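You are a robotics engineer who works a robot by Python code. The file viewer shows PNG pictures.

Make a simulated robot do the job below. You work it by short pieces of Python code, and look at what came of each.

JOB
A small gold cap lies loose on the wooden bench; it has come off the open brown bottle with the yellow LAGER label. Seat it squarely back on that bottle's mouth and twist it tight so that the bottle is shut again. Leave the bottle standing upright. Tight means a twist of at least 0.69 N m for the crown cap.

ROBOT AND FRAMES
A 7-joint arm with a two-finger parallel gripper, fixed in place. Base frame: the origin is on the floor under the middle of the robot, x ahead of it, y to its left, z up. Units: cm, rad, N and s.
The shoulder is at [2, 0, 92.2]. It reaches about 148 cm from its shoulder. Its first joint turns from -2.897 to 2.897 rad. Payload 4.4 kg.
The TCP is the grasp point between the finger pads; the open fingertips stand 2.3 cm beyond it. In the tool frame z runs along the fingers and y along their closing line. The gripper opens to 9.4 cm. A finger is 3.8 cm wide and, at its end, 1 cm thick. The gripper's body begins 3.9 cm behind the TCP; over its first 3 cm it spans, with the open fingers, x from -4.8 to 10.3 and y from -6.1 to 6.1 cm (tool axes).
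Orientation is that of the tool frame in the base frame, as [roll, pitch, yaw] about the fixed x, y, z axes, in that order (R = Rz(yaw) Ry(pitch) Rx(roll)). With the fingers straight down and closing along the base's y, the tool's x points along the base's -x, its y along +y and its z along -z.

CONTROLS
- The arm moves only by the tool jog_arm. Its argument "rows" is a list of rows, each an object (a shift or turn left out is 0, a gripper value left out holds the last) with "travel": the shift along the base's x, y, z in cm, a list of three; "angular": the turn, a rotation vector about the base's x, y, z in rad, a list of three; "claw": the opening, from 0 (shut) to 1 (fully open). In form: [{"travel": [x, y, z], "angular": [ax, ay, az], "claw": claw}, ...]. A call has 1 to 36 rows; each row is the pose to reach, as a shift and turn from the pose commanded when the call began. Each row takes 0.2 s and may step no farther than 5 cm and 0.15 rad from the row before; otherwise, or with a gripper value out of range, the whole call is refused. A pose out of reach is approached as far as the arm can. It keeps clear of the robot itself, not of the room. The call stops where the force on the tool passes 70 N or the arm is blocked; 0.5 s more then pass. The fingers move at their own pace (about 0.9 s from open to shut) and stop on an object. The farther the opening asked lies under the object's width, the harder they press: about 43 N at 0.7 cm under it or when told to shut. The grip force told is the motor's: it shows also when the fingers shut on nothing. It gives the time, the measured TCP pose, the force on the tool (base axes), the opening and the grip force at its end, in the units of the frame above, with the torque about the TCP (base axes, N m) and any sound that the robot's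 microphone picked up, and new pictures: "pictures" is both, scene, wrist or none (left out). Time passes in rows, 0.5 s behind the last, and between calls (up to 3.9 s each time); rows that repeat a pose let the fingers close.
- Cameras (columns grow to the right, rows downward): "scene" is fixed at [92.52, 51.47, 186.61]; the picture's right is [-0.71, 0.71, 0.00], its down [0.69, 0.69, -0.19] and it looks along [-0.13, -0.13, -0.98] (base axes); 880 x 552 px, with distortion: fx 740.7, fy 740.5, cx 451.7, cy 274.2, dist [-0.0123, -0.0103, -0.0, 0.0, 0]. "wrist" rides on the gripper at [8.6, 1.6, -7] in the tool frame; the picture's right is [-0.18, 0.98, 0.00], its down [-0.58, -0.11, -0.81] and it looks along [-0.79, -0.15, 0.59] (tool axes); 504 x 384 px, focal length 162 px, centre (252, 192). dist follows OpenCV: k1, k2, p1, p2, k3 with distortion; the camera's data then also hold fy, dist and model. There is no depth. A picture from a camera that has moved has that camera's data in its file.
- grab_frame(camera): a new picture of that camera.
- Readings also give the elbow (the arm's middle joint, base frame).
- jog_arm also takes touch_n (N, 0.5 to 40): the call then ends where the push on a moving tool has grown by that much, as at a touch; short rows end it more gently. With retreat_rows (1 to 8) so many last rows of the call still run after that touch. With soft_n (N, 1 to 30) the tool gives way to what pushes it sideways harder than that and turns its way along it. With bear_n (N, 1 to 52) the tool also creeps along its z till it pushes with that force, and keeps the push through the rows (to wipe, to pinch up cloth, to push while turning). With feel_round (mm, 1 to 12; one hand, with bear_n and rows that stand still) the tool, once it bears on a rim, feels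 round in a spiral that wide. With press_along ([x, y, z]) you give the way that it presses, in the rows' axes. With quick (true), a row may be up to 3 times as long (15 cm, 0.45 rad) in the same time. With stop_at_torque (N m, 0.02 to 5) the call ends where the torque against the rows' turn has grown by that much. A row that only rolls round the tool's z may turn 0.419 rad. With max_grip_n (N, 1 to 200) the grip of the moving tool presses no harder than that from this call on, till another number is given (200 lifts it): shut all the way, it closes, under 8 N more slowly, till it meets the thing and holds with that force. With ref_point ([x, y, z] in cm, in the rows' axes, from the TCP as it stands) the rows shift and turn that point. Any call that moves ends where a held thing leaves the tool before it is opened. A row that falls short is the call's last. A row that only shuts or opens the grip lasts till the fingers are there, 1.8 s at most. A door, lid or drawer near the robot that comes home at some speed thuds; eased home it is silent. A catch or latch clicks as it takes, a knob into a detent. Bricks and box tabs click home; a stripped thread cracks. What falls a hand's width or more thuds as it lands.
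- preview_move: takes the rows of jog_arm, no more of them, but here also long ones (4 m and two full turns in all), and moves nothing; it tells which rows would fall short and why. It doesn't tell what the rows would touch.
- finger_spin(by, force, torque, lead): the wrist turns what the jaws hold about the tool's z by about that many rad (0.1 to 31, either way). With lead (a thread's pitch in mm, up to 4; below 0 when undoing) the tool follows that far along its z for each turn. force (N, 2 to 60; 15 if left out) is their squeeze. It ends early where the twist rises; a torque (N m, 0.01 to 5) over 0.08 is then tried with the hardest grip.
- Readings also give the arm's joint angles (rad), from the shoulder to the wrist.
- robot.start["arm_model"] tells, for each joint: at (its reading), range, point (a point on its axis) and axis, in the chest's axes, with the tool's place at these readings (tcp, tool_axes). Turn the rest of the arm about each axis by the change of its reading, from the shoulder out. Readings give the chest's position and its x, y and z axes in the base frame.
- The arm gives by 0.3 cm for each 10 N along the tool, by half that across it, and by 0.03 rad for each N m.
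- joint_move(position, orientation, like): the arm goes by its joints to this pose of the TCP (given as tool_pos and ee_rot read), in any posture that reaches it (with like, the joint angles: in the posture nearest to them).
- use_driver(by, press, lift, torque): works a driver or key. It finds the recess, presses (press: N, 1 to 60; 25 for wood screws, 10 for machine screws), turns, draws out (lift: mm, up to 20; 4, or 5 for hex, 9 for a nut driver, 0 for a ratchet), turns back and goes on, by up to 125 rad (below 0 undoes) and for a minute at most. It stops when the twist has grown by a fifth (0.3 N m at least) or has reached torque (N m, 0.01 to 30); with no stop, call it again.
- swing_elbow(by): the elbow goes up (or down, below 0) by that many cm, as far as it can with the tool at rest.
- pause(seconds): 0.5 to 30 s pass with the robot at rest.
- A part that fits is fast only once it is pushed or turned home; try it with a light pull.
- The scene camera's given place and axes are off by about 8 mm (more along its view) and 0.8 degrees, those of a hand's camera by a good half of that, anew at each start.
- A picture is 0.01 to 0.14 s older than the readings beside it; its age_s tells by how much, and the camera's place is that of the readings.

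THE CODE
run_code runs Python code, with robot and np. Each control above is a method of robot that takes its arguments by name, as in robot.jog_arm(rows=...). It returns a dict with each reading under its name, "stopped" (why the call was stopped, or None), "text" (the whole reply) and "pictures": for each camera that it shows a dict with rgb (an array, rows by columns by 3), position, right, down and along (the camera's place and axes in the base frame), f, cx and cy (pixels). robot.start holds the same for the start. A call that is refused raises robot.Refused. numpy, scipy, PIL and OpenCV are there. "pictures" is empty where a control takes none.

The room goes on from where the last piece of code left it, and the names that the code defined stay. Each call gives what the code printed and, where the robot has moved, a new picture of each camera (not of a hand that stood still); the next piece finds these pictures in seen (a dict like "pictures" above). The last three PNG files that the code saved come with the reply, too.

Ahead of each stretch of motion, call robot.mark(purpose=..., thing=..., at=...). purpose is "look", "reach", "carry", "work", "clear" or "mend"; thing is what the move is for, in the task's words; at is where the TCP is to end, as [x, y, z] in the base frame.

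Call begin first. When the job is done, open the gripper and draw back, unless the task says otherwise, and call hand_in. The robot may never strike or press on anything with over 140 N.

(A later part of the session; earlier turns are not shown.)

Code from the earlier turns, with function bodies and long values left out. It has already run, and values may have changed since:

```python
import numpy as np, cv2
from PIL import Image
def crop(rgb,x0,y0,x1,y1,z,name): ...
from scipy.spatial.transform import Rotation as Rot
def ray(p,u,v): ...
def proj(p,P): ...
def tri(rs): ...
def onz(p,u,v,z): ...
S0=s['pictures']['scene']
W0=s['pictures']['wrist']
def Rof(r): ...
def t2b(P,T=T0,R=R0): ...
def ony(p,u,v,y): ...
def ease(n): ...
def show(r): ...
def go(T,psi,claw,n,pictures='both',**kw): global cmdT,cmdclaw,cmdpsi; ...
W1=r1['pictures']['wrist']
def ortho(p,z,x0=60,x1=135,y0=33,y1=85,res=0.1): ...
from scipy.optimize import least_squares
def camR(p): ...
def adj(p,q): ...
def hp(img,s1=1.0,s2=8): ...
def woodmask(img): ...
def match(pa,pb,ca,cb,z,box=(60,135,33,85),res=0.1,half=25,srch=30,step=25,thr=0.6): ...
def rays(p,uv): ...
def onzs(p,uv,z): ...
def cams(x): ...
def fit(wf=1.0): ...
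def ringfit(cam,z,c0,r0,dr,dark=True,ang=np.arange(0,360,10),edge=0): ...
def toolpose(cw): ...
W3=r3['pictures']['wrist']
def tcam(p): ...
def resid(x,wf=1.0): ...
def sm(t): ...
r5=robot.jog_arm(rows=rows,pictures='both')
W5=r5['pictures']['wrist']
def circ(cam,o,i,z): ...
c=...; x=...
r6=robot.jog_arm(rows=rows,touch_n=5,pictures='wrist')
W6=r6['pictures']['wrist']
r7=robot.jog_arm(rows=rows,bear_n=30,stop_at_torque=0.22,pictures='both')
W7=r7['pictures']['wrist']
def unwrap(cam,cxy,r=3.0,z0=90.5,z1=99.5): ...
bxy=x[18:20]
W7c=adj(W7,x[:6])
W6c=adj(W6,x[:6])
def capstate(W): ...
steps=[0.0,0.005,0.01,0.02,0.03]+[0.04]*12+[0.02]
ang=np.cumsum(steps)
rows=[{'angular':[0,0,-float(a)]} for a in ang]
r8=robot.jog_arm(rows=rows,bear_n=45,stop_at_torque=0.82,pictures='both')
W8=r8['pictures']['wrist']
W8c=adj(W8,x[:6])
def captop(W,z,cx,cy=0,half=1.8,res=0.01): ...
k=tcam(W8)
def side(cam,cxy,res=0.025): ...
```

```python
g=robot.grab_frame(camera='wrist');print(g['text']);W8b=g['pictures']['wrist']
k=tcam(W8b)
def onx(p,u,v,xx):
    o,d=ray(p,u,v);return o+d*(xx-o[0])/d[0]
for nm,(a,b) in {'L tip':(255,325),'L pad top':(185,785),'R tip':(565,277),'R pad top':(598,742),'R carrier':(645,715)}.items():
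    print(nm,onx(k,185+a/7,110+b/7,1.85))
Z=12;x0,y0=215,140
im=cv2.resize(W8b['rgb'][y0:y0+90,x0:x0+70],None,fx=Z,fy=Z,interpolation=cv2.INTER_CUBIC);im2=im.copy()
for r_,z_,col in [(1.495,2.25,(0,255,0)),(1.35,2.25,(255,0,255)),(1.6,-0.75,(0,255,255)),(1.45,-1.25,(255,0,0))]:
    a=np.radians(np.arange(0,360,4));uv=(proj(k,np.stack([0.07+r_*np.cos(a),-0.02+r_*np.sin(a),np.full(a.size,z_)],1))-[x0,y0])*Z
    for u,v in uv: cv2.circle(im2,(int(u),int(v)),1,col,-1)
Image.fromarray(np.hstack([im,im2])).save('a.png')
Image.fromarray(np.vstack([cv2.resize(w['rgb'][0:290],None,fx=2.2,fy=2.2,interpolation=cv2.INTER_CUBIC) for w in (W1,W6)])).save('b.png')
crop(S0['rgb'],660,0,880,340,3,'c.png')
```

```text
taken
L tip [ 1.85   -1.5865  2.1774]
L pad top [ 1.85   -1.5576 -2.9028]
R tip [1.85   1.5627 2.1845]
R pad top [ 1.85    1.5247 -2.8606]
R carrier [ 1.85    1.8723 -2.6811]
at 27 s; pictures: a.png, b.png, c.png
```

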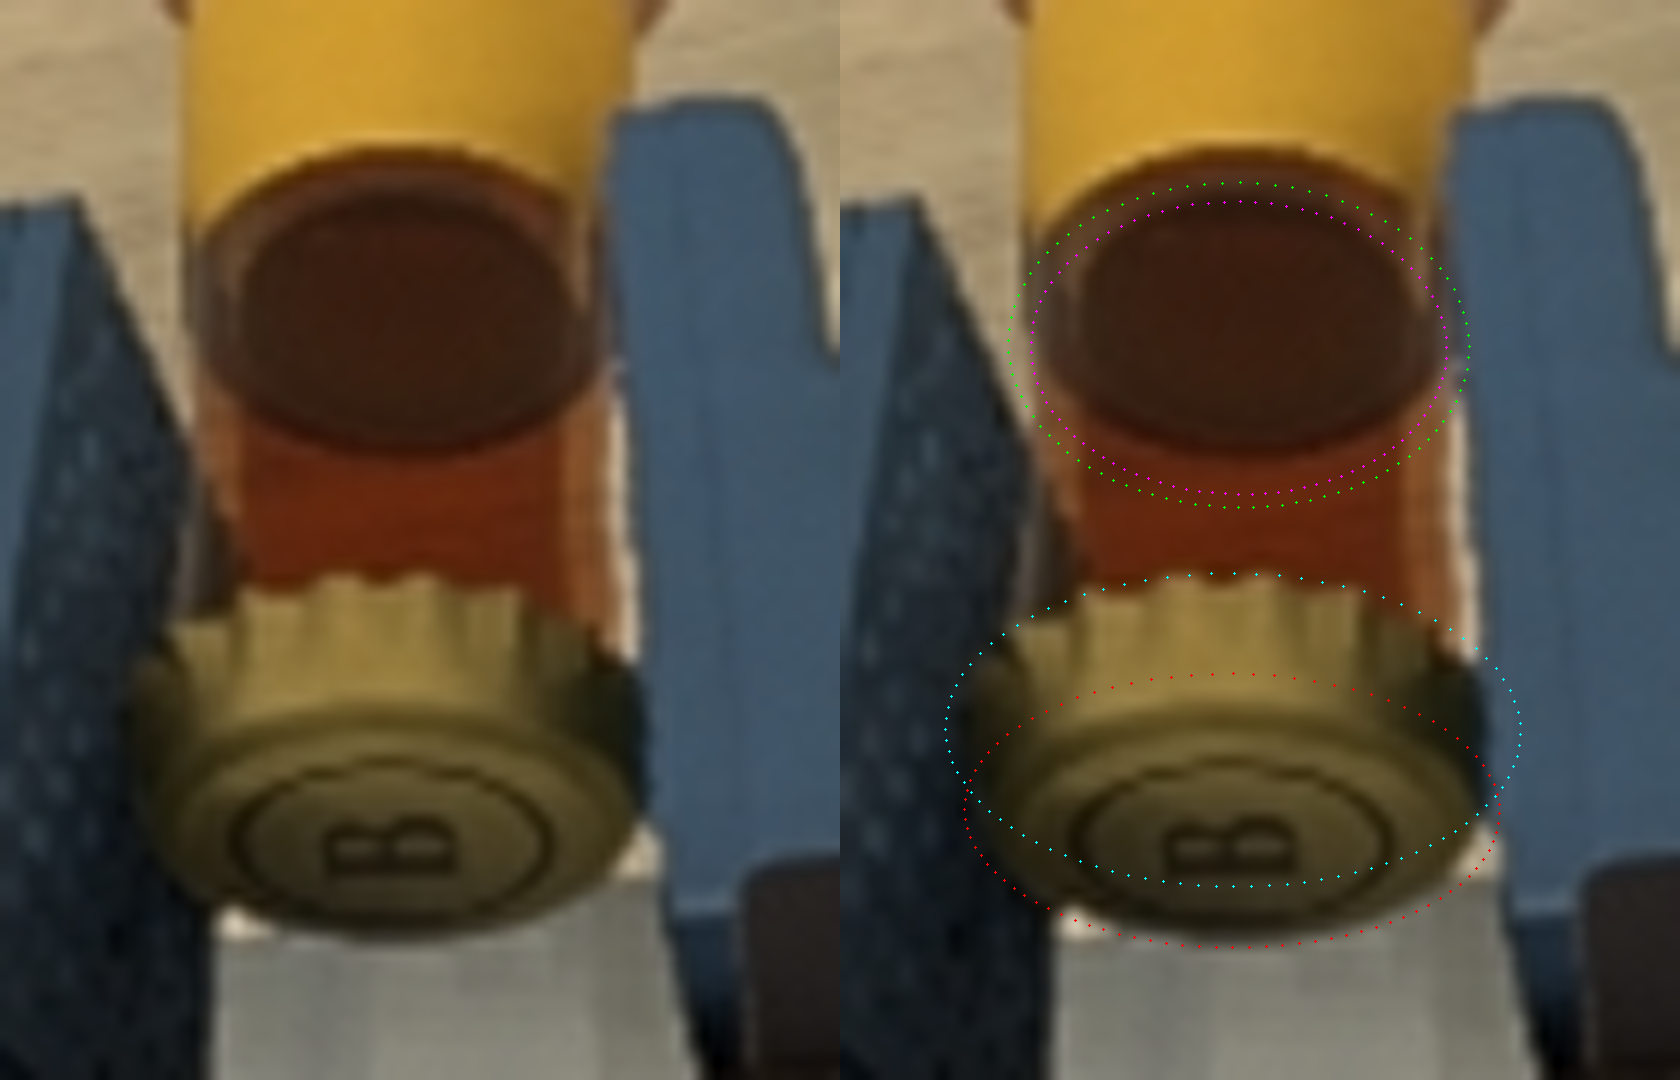

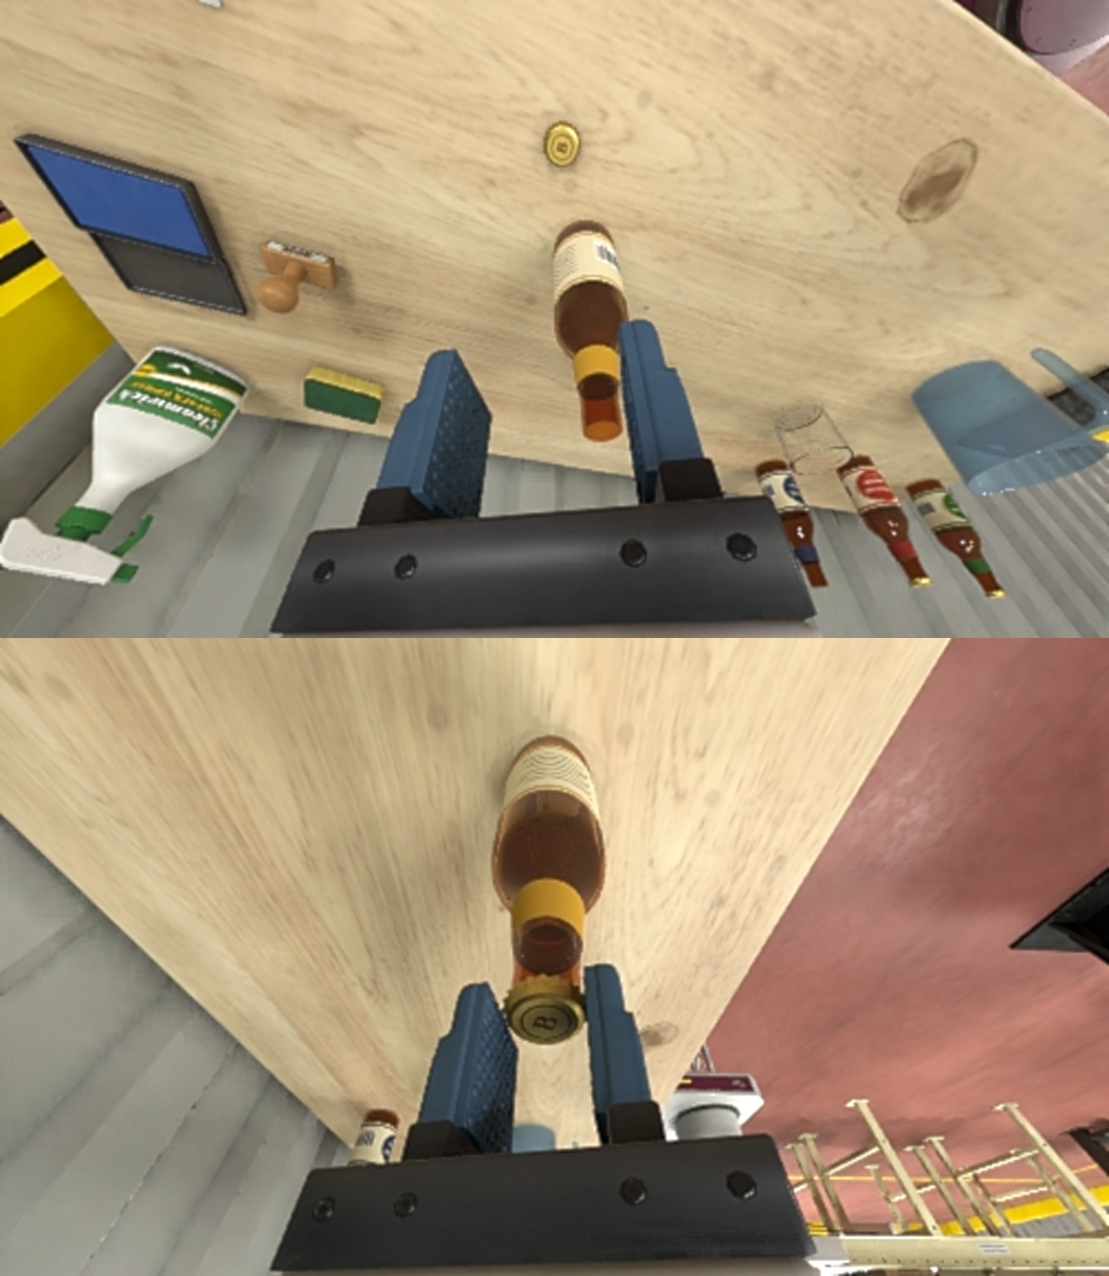

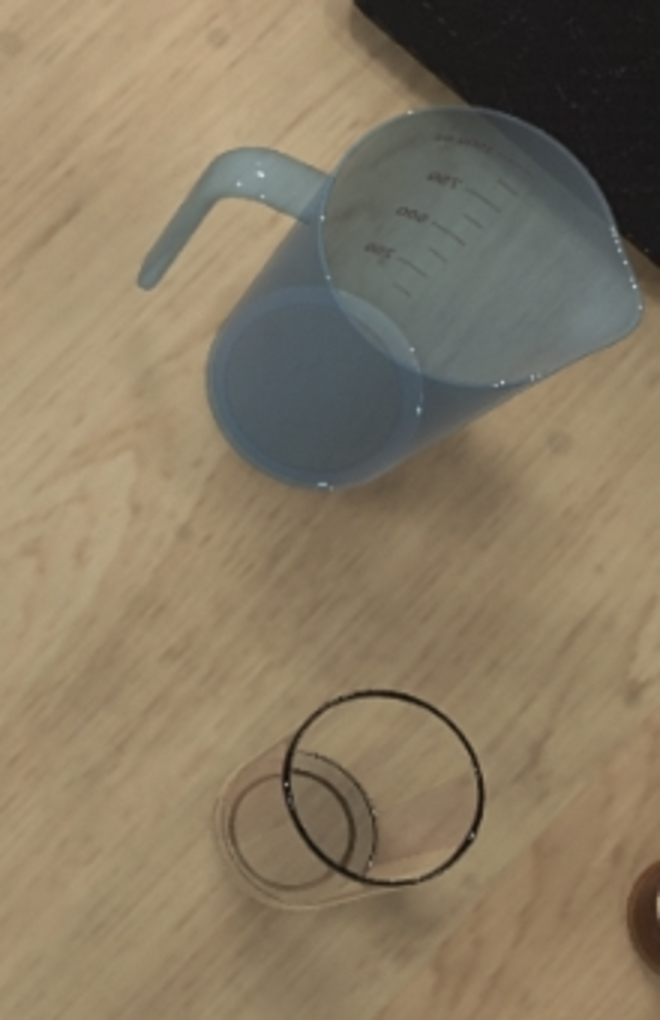

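```python
r9=robot.pause(seconds=0.5);print(r9['text'])
```

```text
time: 27.5
tool_pos: [92.96, 52.4, 111.6]
ee_rot: [-3.134, 0.007, -1.705]
contact_force: [-1.8, -1.9, 46.8]
mean force: [-1.95, -2.44, 45.62]
ft_torque: [-0.03, 0.19, 0.39]
opening: 2.99
gripper_force: 42.8
joint angles: [-0.522, 0.541, 0.201, 1.127, -0.002, 1.264, -0.915]
elbow: [40.08, 21.72, 142.79]
chest position: [-0.07, -0.11, 92.13]
chest axes: [[1.0, 0.0, 0.0004], [0.0, 1.0, 0.0002], [-0.0004, -0.0002, 1.0]]
at 27 s; pictures: scene, wrist
```

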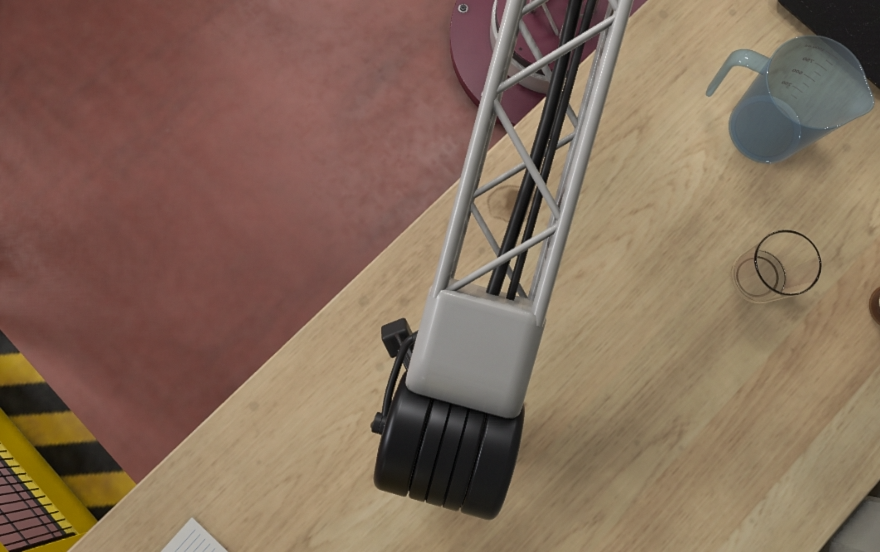

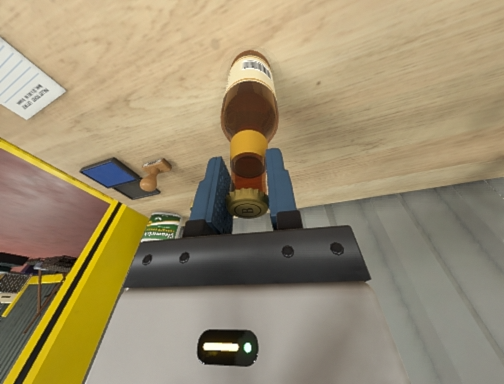

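```python
from scipy.ndimage import map_coordinates
from scipy.optimize import minimize
def gray(W): return cv2.cvtColor(W['rgb'],cv2.COLOR_RGB2GRAY).astype(np.float32)
gg=np.arange(-1.0,1.001,0.025);GX,GY=np.meshgrid(gg,gg);GM=(GX**2+GY**2)<0.68**2
def cappatch(k,g,c3,a):
    X=c3[0]+np.cos(a)*GX-np.sin(a)*GY;Y=c3[1]+np.sin(a)*GX+np.cos(a)*GY
    uv=proj(k,np.stack([X.ravel(),Y.ravel(),np.full(X.size,c3[2])],1))-0.5
    im=map_coordinates(g,[uv[:,1],uv[:,0]],order=3,prefilter=False).reshape(X.shape)
    im=np.log(im+5);im=im-cv2.GaussianBlur(im,(0,0),10);v=im[GM];v=v-v.mean();return v/np.linalg.norm(v)
k3=tcam(W3);c3,_,_=ringfit(k3,1.67,onz(k3,248,174.5,1.67),0.85,0.18);ref=cappatch(k3,gray(W3),c3,0)
def capangle(W,r,z=None):
    k=tcam(W)
    if z is None: z=r['tool_pos'][2]-112.95
    best=None
    for zz in np.arange(z-0.3,z+0.31,0.05):
        cc,rr,e=ringfit(k,zz,[0.07,-0.02,zz],0.845,0.15)
        sc=abs(cc[0]-0.07)+e*5+abs(rr-0.843)*5
        if best is None or sc<best[0]: best=(sc,cc,rr)
    cc=best[1];g=gray(W)
    A=np.radians(np.arange(-180,180,3));a0=A[np.argmax([cappatch(k,g,cc,a)@ref for a in A])]
    o=minimize(lambda q:-cappatch(k,g,cc+[q[1],q[2],0],q[0])@ref,[a0,0,0],method='Nelder-Mead',options={'initial_simplex':np.array([a0,0,0])+np.r_[np.zeros((1,3)),np.eye(3)*0.03],'xatol':1e-4})
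    yaw=Rot.from_matrix(toolpose(adj(W,x[:6]))[1]).as_euler('xyz')[2]
    return dict(c=cc.round(2),r=round(best[2],3),slip=round(np.degrees(o.x[0]),1),ncc=round(-o.fun,2),yaw=round(np.degrees(yaw),1),absang=round(np.degrees(yaw-o.x[0]),1))
W9=seen['wrist']
for W,r,z in [(W5,r5,1.7),(W6,r6,1.7),(W7,r7,1.45),(W8,r8,-1.4),(W9,r9,-1.4)]: print(capangle(W,r,z))
def lateral(W,z=96,cxy=None):
    cam=adj(W,x[:6]);cxy=bxy if cxy is None else cxy
    return side(cam,cxy,0.025)
Image.fromarray(np.hstack([lateral(W)[400:] for W in (W0,W1,W7,W9)])).save('a.png')
Image.fromarray(np.vstack([unwrap(adj(W,x[:6]),bxy) for W in (W0,W1,W7,W8,W9)])[:,:700]).save('b.png')
```

```text
{'c': array([ 0.04, -0.03,  1.75]), 'r': np.float64(0.843), 'slip': np.float64(-0.2), 'ncc': np.float64(0.93), 'yaw': np.float64(13.7), 'absang': np.float64(13.9)}
{'c': array([ 0.09, -0.02,  1.7 ]), 'r': np.float64(0.84), 'slip': np.float64(-0.4), 'ncc': np.float64(0.93), 'yaw': np.float64(13.7), 'absang': np.float64(14.1)}
{'c': array([ 0.1 , -0.02,  1.45]), 'r': np.float64(0.846), 'slip': np.float64(-3.3), 'ncc': np.float64(0.95), 'yaw': np.float64(-66.1), 'absang': np.float64(-62.7)}
{'c': array([ 0.08, -0.02, -1.4 ]), 'r': np.float64(0.839), 'slip': np.float64(-23.4), 'ncc': np.float64(0.92), 'yaw': np.float64(-97.4), 'absang': np.float64(-74.0)}
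{'c': array([ 0.07, -0.02, -1.4 ]), 'r': np.float64(0.841), 'slip': np.float64(-23.4), 'ncc': np.float64(0.91), 'yaw': np.float64(-97.8), 'absang': np.float64(-74.4)}
at 27 s; pictures: a.png, b.png
```

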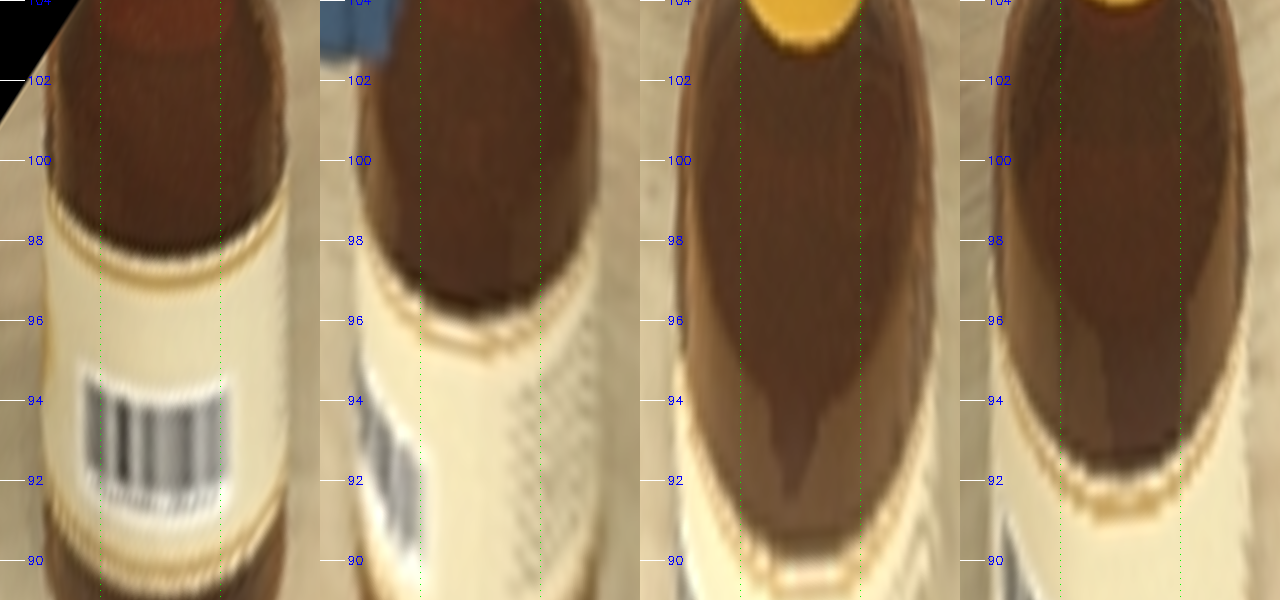

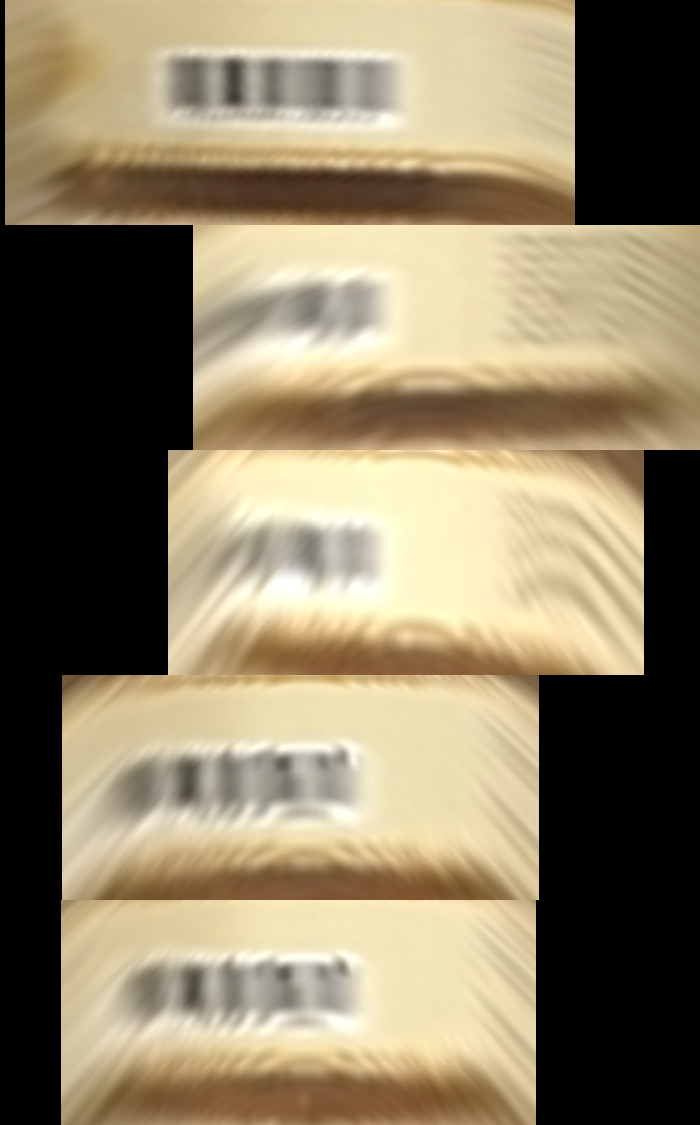

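```python
robot.mark(purpose='mend',thing='gold cap on the LAGER bottle',at=[92.96,52.42,113.9])
r10=robot.jog_arm(rows=[{'travel':[0,0,z],'angular':[0,0,0.01*z]} for z in (0.4,0.9,1.25)]);show(r10)
assert r10['tool_pos'][2]<111.85
r11=robot.jog_arm(rows=[{'claw':0.42}]+[{'travel':[0,0,z],'claw':0.42} for z in (0.5,1.3,2.1,2.4)],pictures='wrist');show(r11)
W11=r11['pictures']['wrist'];crop(W11['rgb'],185,100,315,235,7,'a.png')
print(capangle(W11,r11))
```

```text
{'stopped': None, 'time': 28.2, 'tool_pos': [92.95, 52.39, 111.61], 'ee_rot': [-3.135, 0.008, -1.701], 'contact_force': [-1.5, -1.2, 20.8], 'ft_torque': [0.0, 0.14, 0.08], 'opening': 2.99, 'gripper_force': 42.6, 'joint angles': [-0.522, 0.539, 0.201, 1.129, 0.0, 1.264, -0.918], 'elbow': [39.78, 21.59, 142.85], "joints allow a turn about the tool's z of": [3.84, -2.094]}
{'stopped': None, 'time': 30.6, 'tool_pos': [93.03, 52.48, 112.73], 'ee_rot': [-3.134, 0.004, -1.704], 'contact_force': [-0.7, 1.1, -0.2], 'ft_torque': [0.03, 0.03, 0.01], 'opening': 4.01, 'gripper_force': 0.1, 'joint angles': [-0.522, 0.539, 0.194, 1.119, 0.0, 1.281, -0.915], 'elbow': [39.84, 21.91, 143.17], "joints allow a turn about the tool's z of": [3.84, -2.094]}
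{'c': array([ 0.06, -0.03, -0.22]), 'r': np.float64(0.85), 'slip': np.float64(-24.1), 'ncc': np.float64(0.89), 'yaw': np.float64(-97.7), 'absang': np.float64(-73.5)}
at 31 s; pictures: scene, wrist, a.png
```

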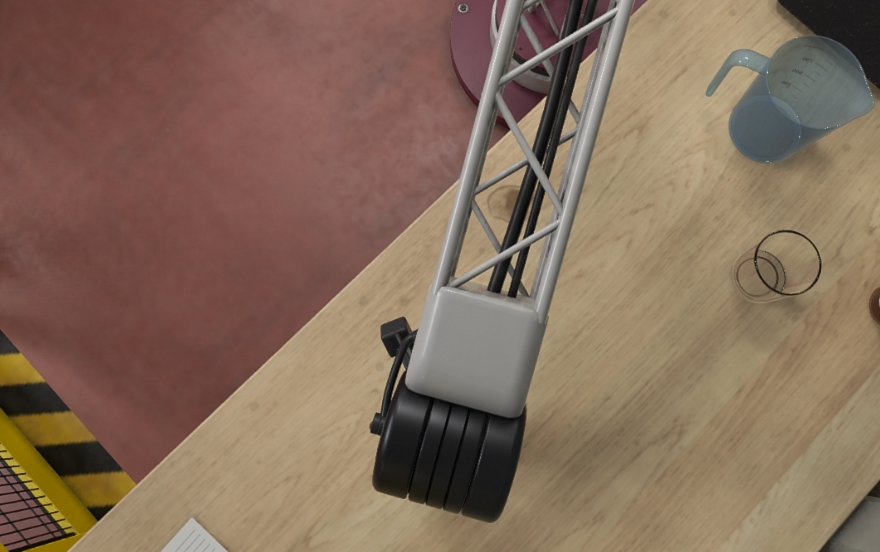

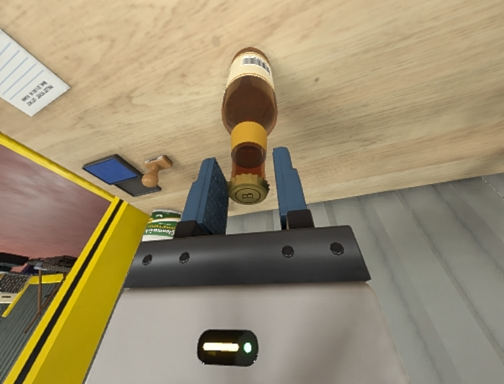

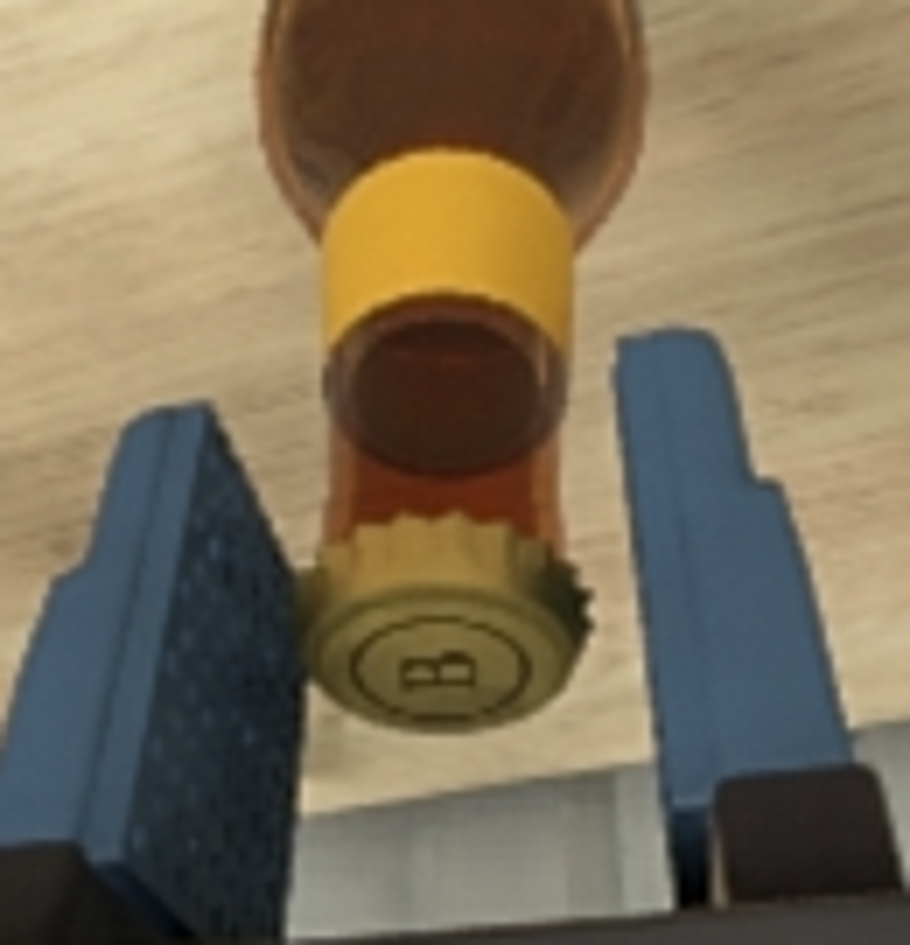

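```python
r12=robot.jog_arm(rows=[{'travel':[0,0,0.6]},{'travel':[0,0,1.2]},{'travel':[0,0,1.2],'claw':0}],pictures='wrist');show(r12)
W12=r12['pictures']['wrist'];print(capangle(W12,r12))
robot.mark(purpose='work',thing='gold cap on the LAGER bottle',at=[93.0,52.45,113.9])
steps=[0.0,0.01,0.02,0.035]+[0.04]*6+[0.03]
ang=np.cumsum(steps);print(ang[-1])
r13=robot.jog_arm(rows=[{'angular':[0,0,-float(a)]} for a in ang],bear_n=28,stop_at_torque=0.8,pictures='wrist');print(r13['text'])
W13=r13['pictures']['wrist'];print(capangle(W13,r13))
Image.fromarray(np.vstack([unwrap(adj(W,x[:6]),bxy) for W in (W9,W11,W12,W13)])[:,:700]).save('b.png')
crop(W13['rgb'],185,100,315,235,7,'a.png')
```

```text
{'stopped': None, 'time': 32.0, 'tool_pos': [92.97, 52.34, 113.81], 'ee_rot': [-3.129, 0.0, -1.707], 'contact_force': [-0.3, 0.2, -0.4], 'ft_torque': [-0.01, 0.02, -0.04], 'opening': 3.01, 'gripper_force': 43.3, 'joint angles': [-0.524, 0.538, 0.188, 1.112, -0.009, 1.295, -0.911], 'elbow': [39.65, 21.42, 143.26], "joints allow a turn about the tool's z of": [3.84, -2.094]}
{'c': array([ 0.05, -0.04,  1.06]), 'r': np.float64(0.846), 'slip': np.float64(-23.1), 'ncc': np.float64(0.92), 'yaw': np.float64(-97.7), 'absang': np.float64(-74.5)}
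0.33499999999999996
time: 35.8
tool_pos: [93.26, 52.43, 113.79]
ee_rot: [-3.132, 0.002, -2.028]
contact_force: [-0.9, -0.2, 26.4]
ft_torque: [-0.04, 0.03, 0.28]
opening: 2.95
gripper_force: 42.7
joint angles: [-0.524, 0.539, 0.19, 1.107, -0.007, 1.299, -0.586]
elbow: [39.77, 21.68, 143.25]
joints allow a turn about the tool's z of: [3.491, -2.443]
chest position: [-0.06, -0.1, 92.13]
chest axes: [[1.0, 0.0001, 0.0002], [-0.0001, 1.0, 0.0001], [-0.0002, -0.0001, 1.0]]
{'c': array([ 0.08, -0.03,  0.94]), 'r': np.float64(0.843), 'slip': np.float64(-32.4), 'ncc': np.float64(0.92), 'yaw': np.float64(-116.2), 'absang': np.float64(-83.8)}
at 36 s; pictures: scene, wrist, b.png, a.png
```

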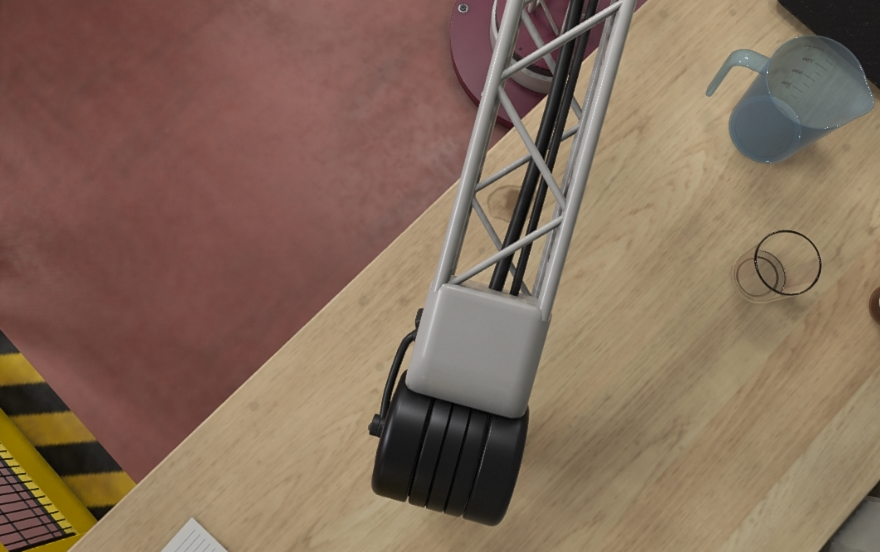

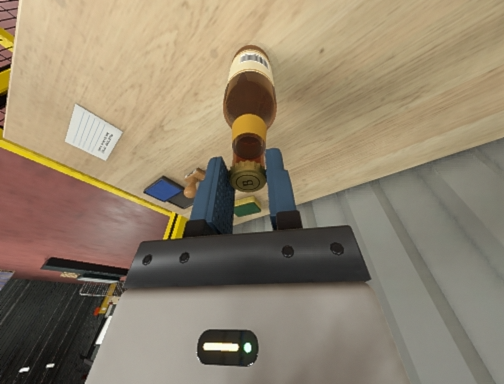

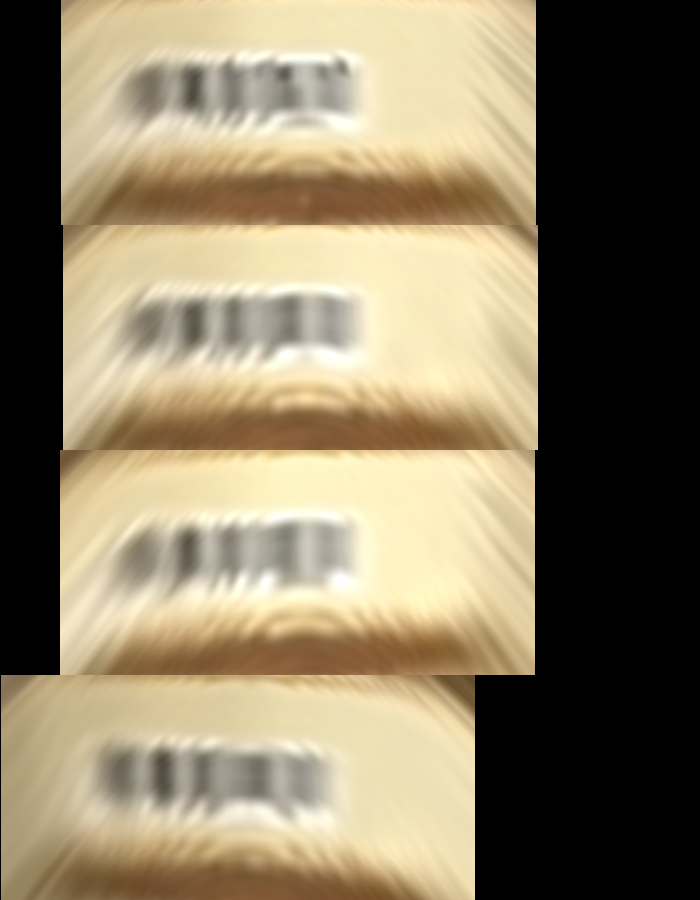

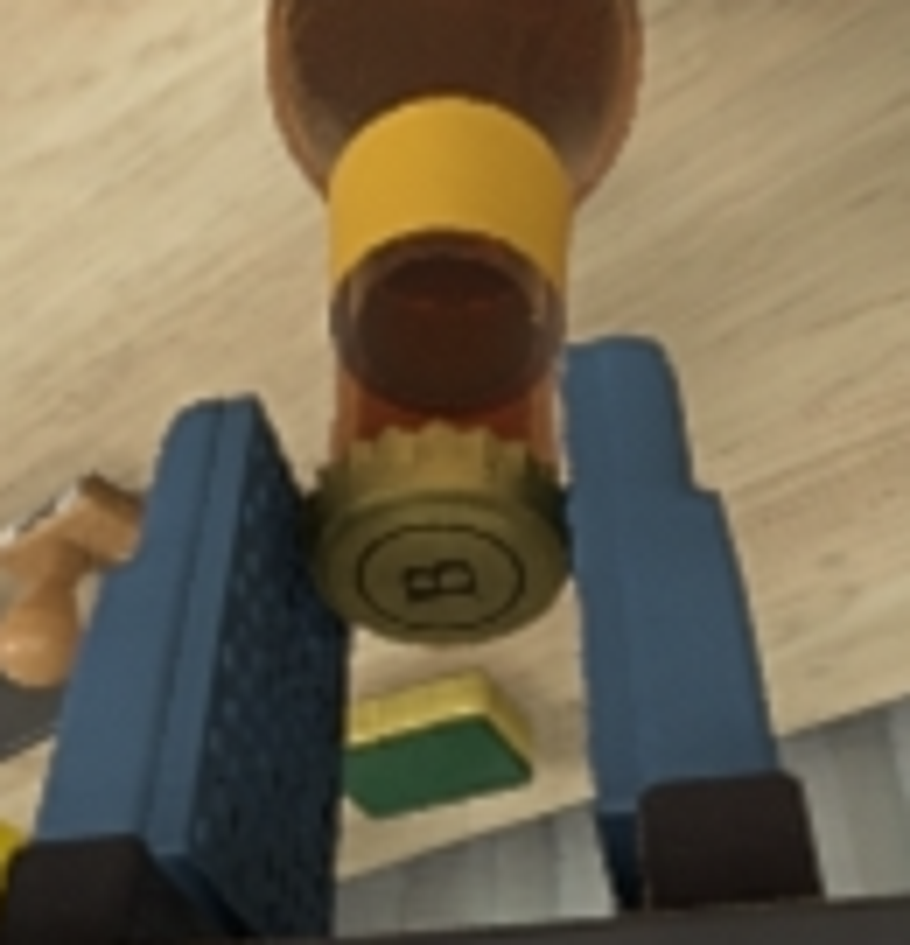

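```python
r14=robot.pause(seconds=0.5);show(r14)
r15=robot.pause(seconds=1.0);show(r15)
W15=robot.grab_frame(camera='wrist')['pictures']['wrist'];print(capangle(W15,r15))
Image.fromarray(np.vstack([unwrap(adj(W,x[:6]),bxy) for W in (W13,W15)])[:,:700]).save('b.png')
```

```text
{'stopped': None, 'time': 36.3, 'tool_pos': [93.26, 52.43, 113.78], 'ee_rot': [-3.132, 0.002, -2.03], 'contact_force': [-0.9, 0.0, 26.5], 'mean force': [-0.97, -0.36, 26.08], 'ft_torque': [-0.07, 0.01, 0.3], 'opening': 2.93, 'gripper_force': 43.1, 'joint angles': [-0.524, 0.541, 0.19, 1.107, -0.007, 1.299, -0.586], 'elbow': [39.77, 21.68, 143.25]}
{'stopped': None, 'time': 37.3, 'tool_pos': [93.26, 52.43, 113.78], 'ee_rot': [-3.129, 0.002, -2.032], 'contact_force': [-0.7, -0.1, 26.3], 'mean force': [-0.79, 0.21, 25.99], 'ft_torque': [-0.07, -0.08, 0.14], 'opening': 2.93, 'gripper_force': 43.2, 'joint angles': [-0.524, 0.539, 0.19, 1.108, -0.009, 1.297, -0.583], 'elbow': [39.77, 21.68, 143.25]}
{'c': array([ 0.08, -0.04,  0.93]), 'r': np.float64(0.843), 'slip': np.float64(-31.1), 'ncc': np.float64(0.91), 'yaw': np.float64(-116.5), 'absang': np.float64(-85.4)}
at 37 s; pictures: scene, wrist, b.png
```

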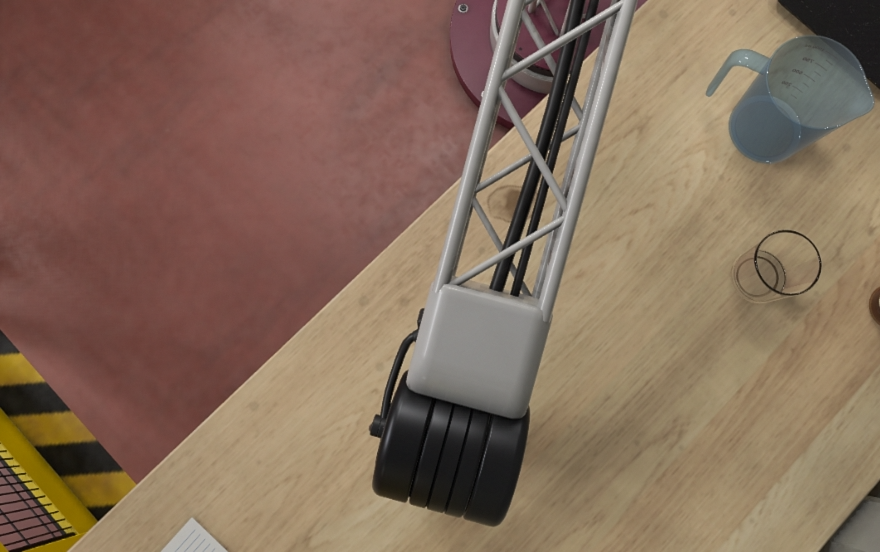

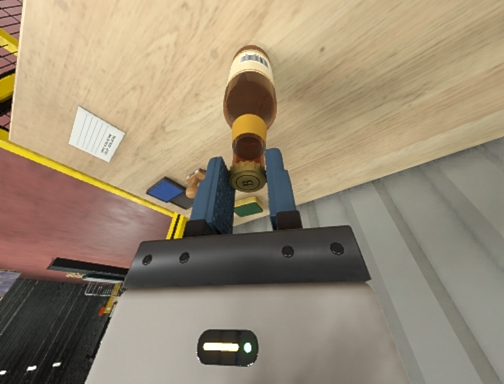

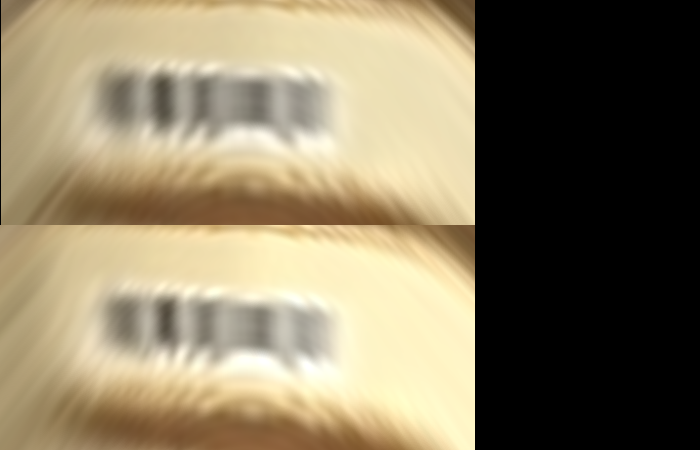

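```python
r16=robot.jog_arm(rows=[{'travel':[0,0,-0.18*i]} for i in range(1,11)],pictures='wrist');show(r16)
W16=r16['pictures']['wrist'];print(capangle(W16,r16))
crop(W16['rgb'],185,100,315,235,7,'a.png')
```

```text
{'stopped': None, 'time': 39.4, 'tool_pos': [93.06, 52.4, 113.32], 'ee_rot': [-3.12, 0.009, -2.041], 'contact_force': [0.9, 1.2, 54.5], 'ft_torque': [-0.16, -0.07, -0.02], 'opening': 2.94, 'gripper_force': 43.2, 'joint angles': [-0.524, 0.536, 0.195, 1.115, -0.012, 1.278, -0.574], 'elbow': [39.78, 21.63, 143.3], "joints allow a turn about the tool's z of": [3.491, -2.443]}
{'c': array([ 0.09, -0.04,  0.57]), 'r': np.float64(0.839), 'slip': np.float64(-32.8), 'ncc': np.float64(0.93), 'yaw': np.float64(-116.9), 'absang': np.float64(-84.1)}
at 39 s; pictures: scene, wrist, a.png
```

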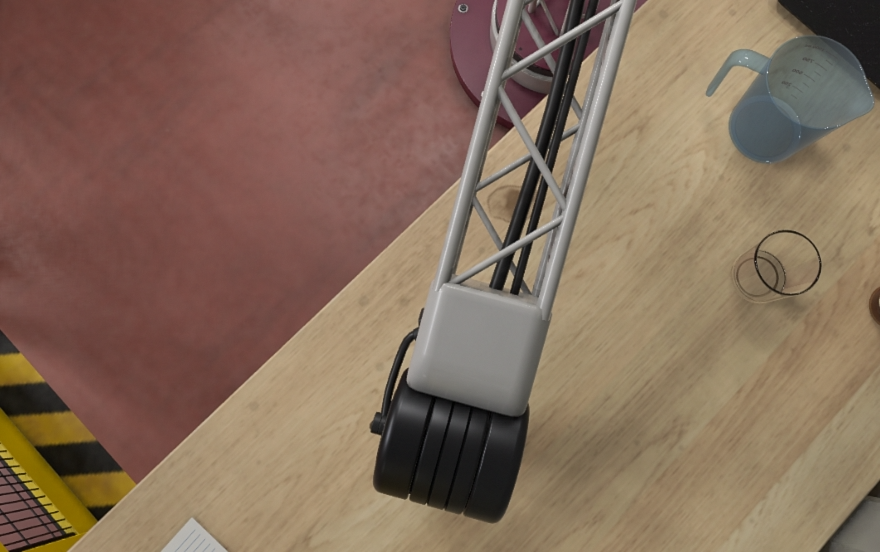

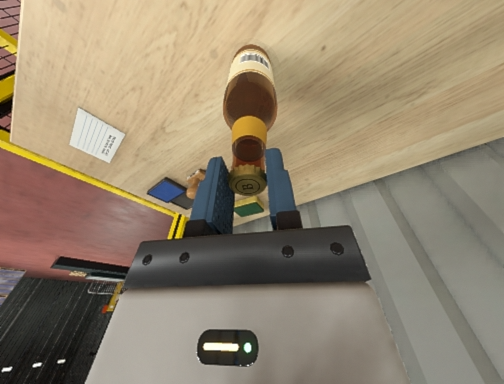

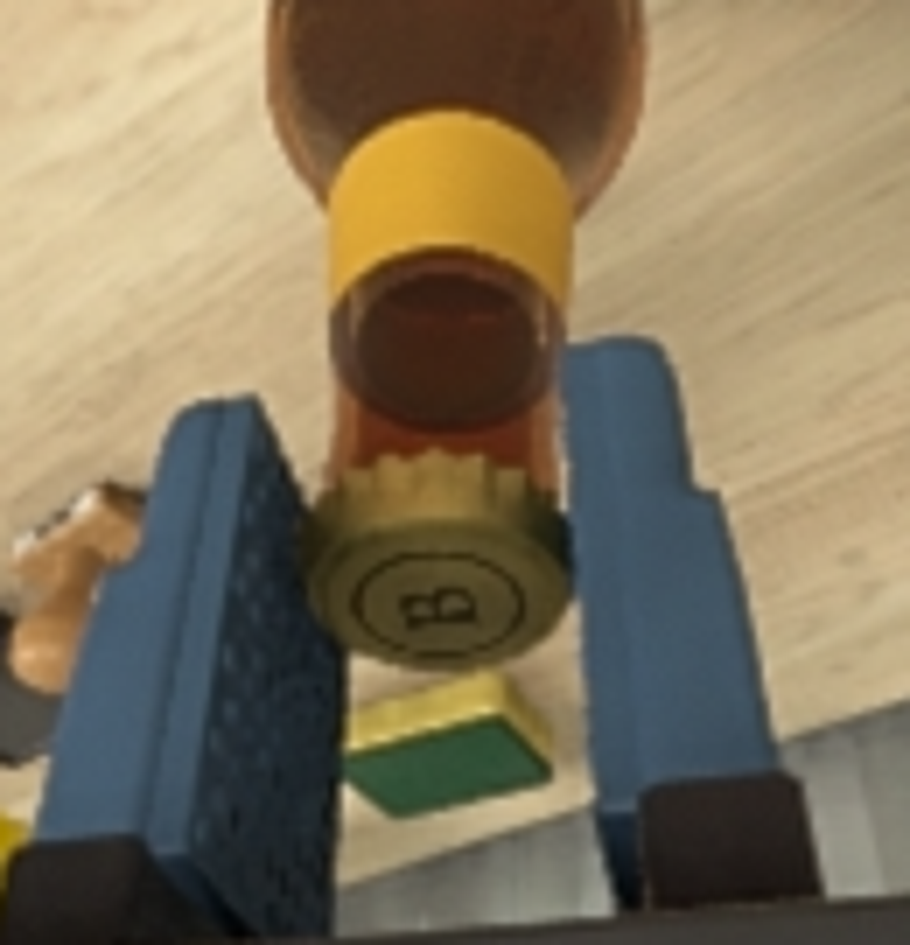

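```python
r17=robot.jog_arm(rows=[{'travel':[0,0,-0.125*i]} for i in range(1,5)],pictures='wrist');show(r17)
W17=r17['pictures']['wrist'];print(capangle(W17,r17))
```

```text
{'stopped': None, 'time': 40.4, 'tool_pos': [93.16, 52.53, 113.31], 'ee_rot': [-3.129, 0.009, -2.039], 'contact_force': [-3.2, -1.5, 57.9], 'ft_torque': [-0.02, 0.26, -0.08], 'opening': 2.94, 'gripper_force': 42.8, 'joint angles': [-0.524, 0.538, 0.195, 1.114, -0.005, 1.281, -0.576], 'elbow': [39.44, 21.64, 143.01], "joints allow a turn about the tool's z of": [3.491, -2.443]}
{'c': array([ 0.1 , -0.02,  0.41]), 'r': np.float64(0.842), 'slip': np.float64(-30.6), 'ncc': np.float64(0.94), 'yaw': np.float64(-117.0), 'absang': np.float64(-86.3)}
at 40 s; pictures: scene, wrist
```

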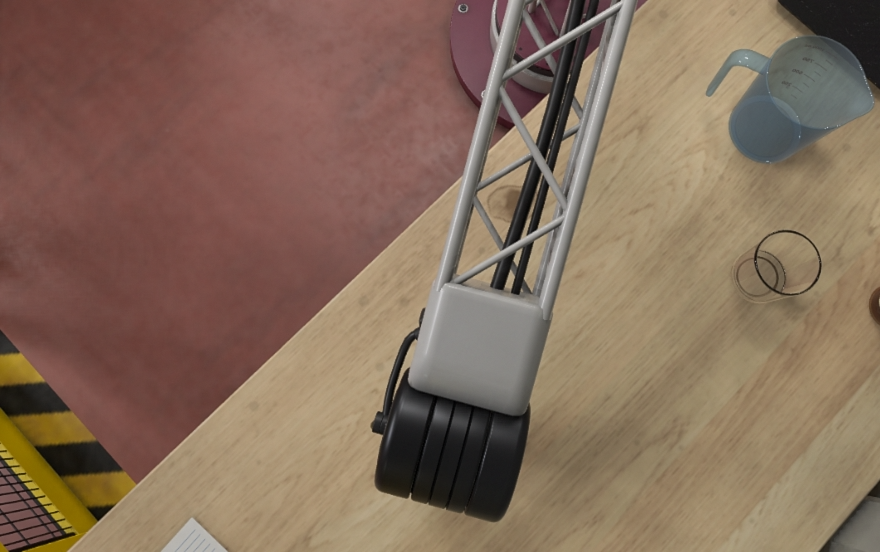

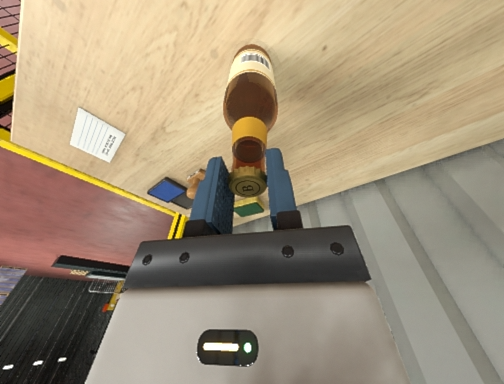

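```python
r18=robot.jog_arm(rows=[{'travel':[0,0,-0.05*i],'angular':[0,0,-0.045*i]} for i in range(1,7)],stop_at_torque=0.84,pictures='wrist');show(r18)
W18=r18['pictures']['wrist'];print(capangle(W18,r18))
Image.fromarray(np.vstack([unwrap(adj(W,x[:6]),bxy) for W in (W15,W17,W18)])[:,:700]).save('b.png')
```

```text
{'stopped': None, 'time': 42.6, 'tool_pos': [93.24, 52.55, 113.14], 'ee_rot': [-3.107, 0.01, -2.284], 'contact_force': [3.4, -0.8, 62.4], 'ft_torque': [-0.56, -0.4, 0.71], 'opening': 2.94, 'gripper_force': 43.0, 'joint angles': [-0.527, 0.536, 0.197, 1.114, -0.031, 1.274, -0.323], 'elbow': [39.5, 21.91, 143.17], "joints allow a turn about the tool's z of": [3.316, -2.618]}
{'c': array([ 0.07, -0.06,  0.34]), 'r': np.float64(0.85), 'slip': np.float64(-33.0), 'ncc': np.float64(0.93), 'yaw': np.float64(-130.8), 'absang': np.float64(-97.9)}
at 43 s; pictures: scene, wrist, b.png
```

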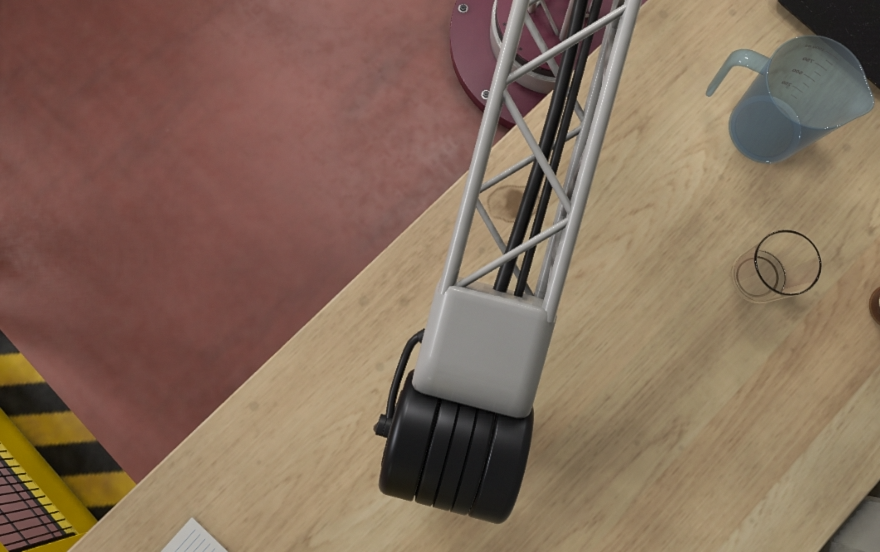

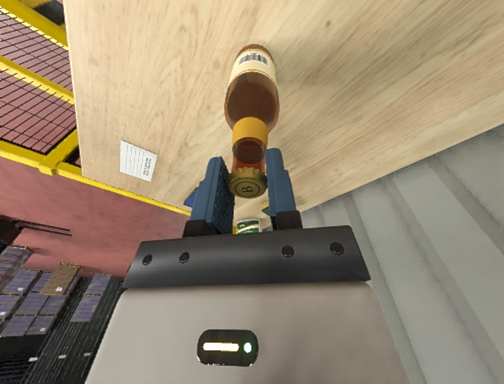

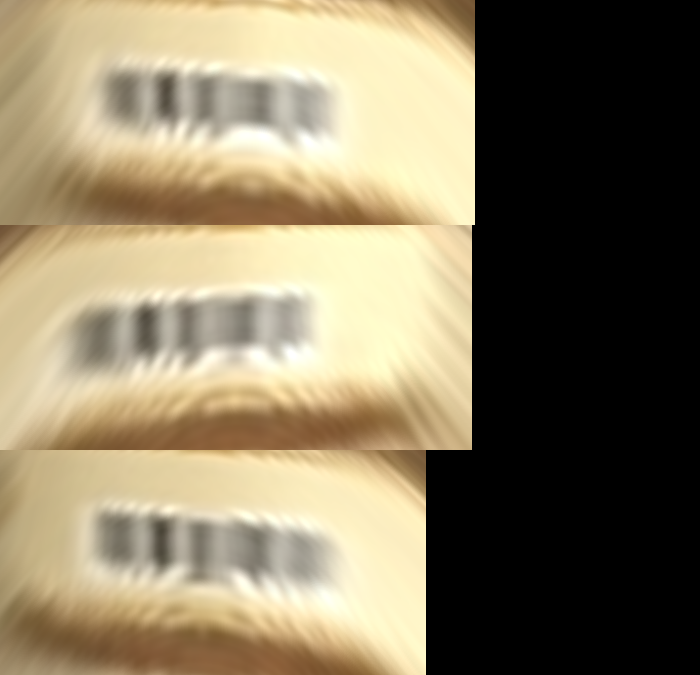

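```python
c=cams(x);zb=x[12]
def refine(W,box=(62,128,30,78)):
    cam=adj(W,x[:6])
    for it in range(2):
        ms=match(W,S0,cam,c['S'],zb,box=box,srch=14 if it==0 else 6,step=20,thr=0.7)
        uv=np.array([e[0] for e in ms]);P=onzs(c['S'],np.array([e[1] for e in ms]),zb)
        ms=match(W,W1,cam,c['W1'],zb,box=box,srch=14 if it==0 else 6,step=20,thr=0.7)
        if ms:
            uv=np.r_[uv,np.array([e[0] for e in ms])];P=np.r_[P,onzs(c['W1'],np.array([e[1] for e in ms]),zb)]
        o=least_squares(lambda q:np.r_[((proj(adj(cam,q),P)-uv)/0.2).ravel(),q[:3]/0.3,q[3:]/0.02],np.zeros(6),loss='soft_l1')
        cam=adj(cam,o.x)
    return cam,len(uv),np.median(abs(o.fun))*0.2
ref_c={}
for nm,W in dict(W6=W6,W7=W7,W9=W9,W12=W12,W13=W13,W15=W15,W17=W17,W18=W18).items():
    cam,n,e=refine(W);ref_c[nm]=cam;T_,R_=toolpose(cam);print(nm,n,round(e,2),T_,Rot.from_matrix(R_).as_euler('xyz'))
bxy=x[18:20].copy();print(bxy)
Image.fromarray(np.vstack([unwrap(k,bxy)[:190] for k in [c['W0'],c['W1']]+[ref_c[n] for n in ('W7','W9','W13','W15','W17','W18')]])[:,:600]).save('b.png')
Image.fromarray(np.hstack([side(ref_c[n],bxy) for n in ('W9','W15','W17','W18')])).save('a.png')
```

```text
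W6 197 0.05 [ 92.9088  52.4862 114.794 ] [-3.1399 -0.0002  0.2406]
W7 282 0.04 [ 92.8592  52.4592 114.4264] [-3.1357  0.0001 -1.1494]
W9 222 0.04 [ 92.8429  52.405  111.5613] [-3.1327  0.0049 -1.7015]
W12 222 0.04 [ 92.8438  52.4544 113.9608] [-3.1278  0.0003 -1.7025]
W13 185 0.04 [ 92.9101  52.4608 113.8266] [-3.1301  0.004  -2.0155]
W15 183 0.03 [ 92.9309  52.5    113.8137] [-3.1284  0.0027 -2.0306]
W17 180 0.04 [ 92.8869  52.4797 113.3228] [-3.121   0.0113 -2.0378]
W18 152 0.04 [ 93.0147  52.4986 113.1804] [-3.1066  0.009  -2.2792]
[92.9864 52.4317]
at 43 s; pictures: b.png, a.png
```

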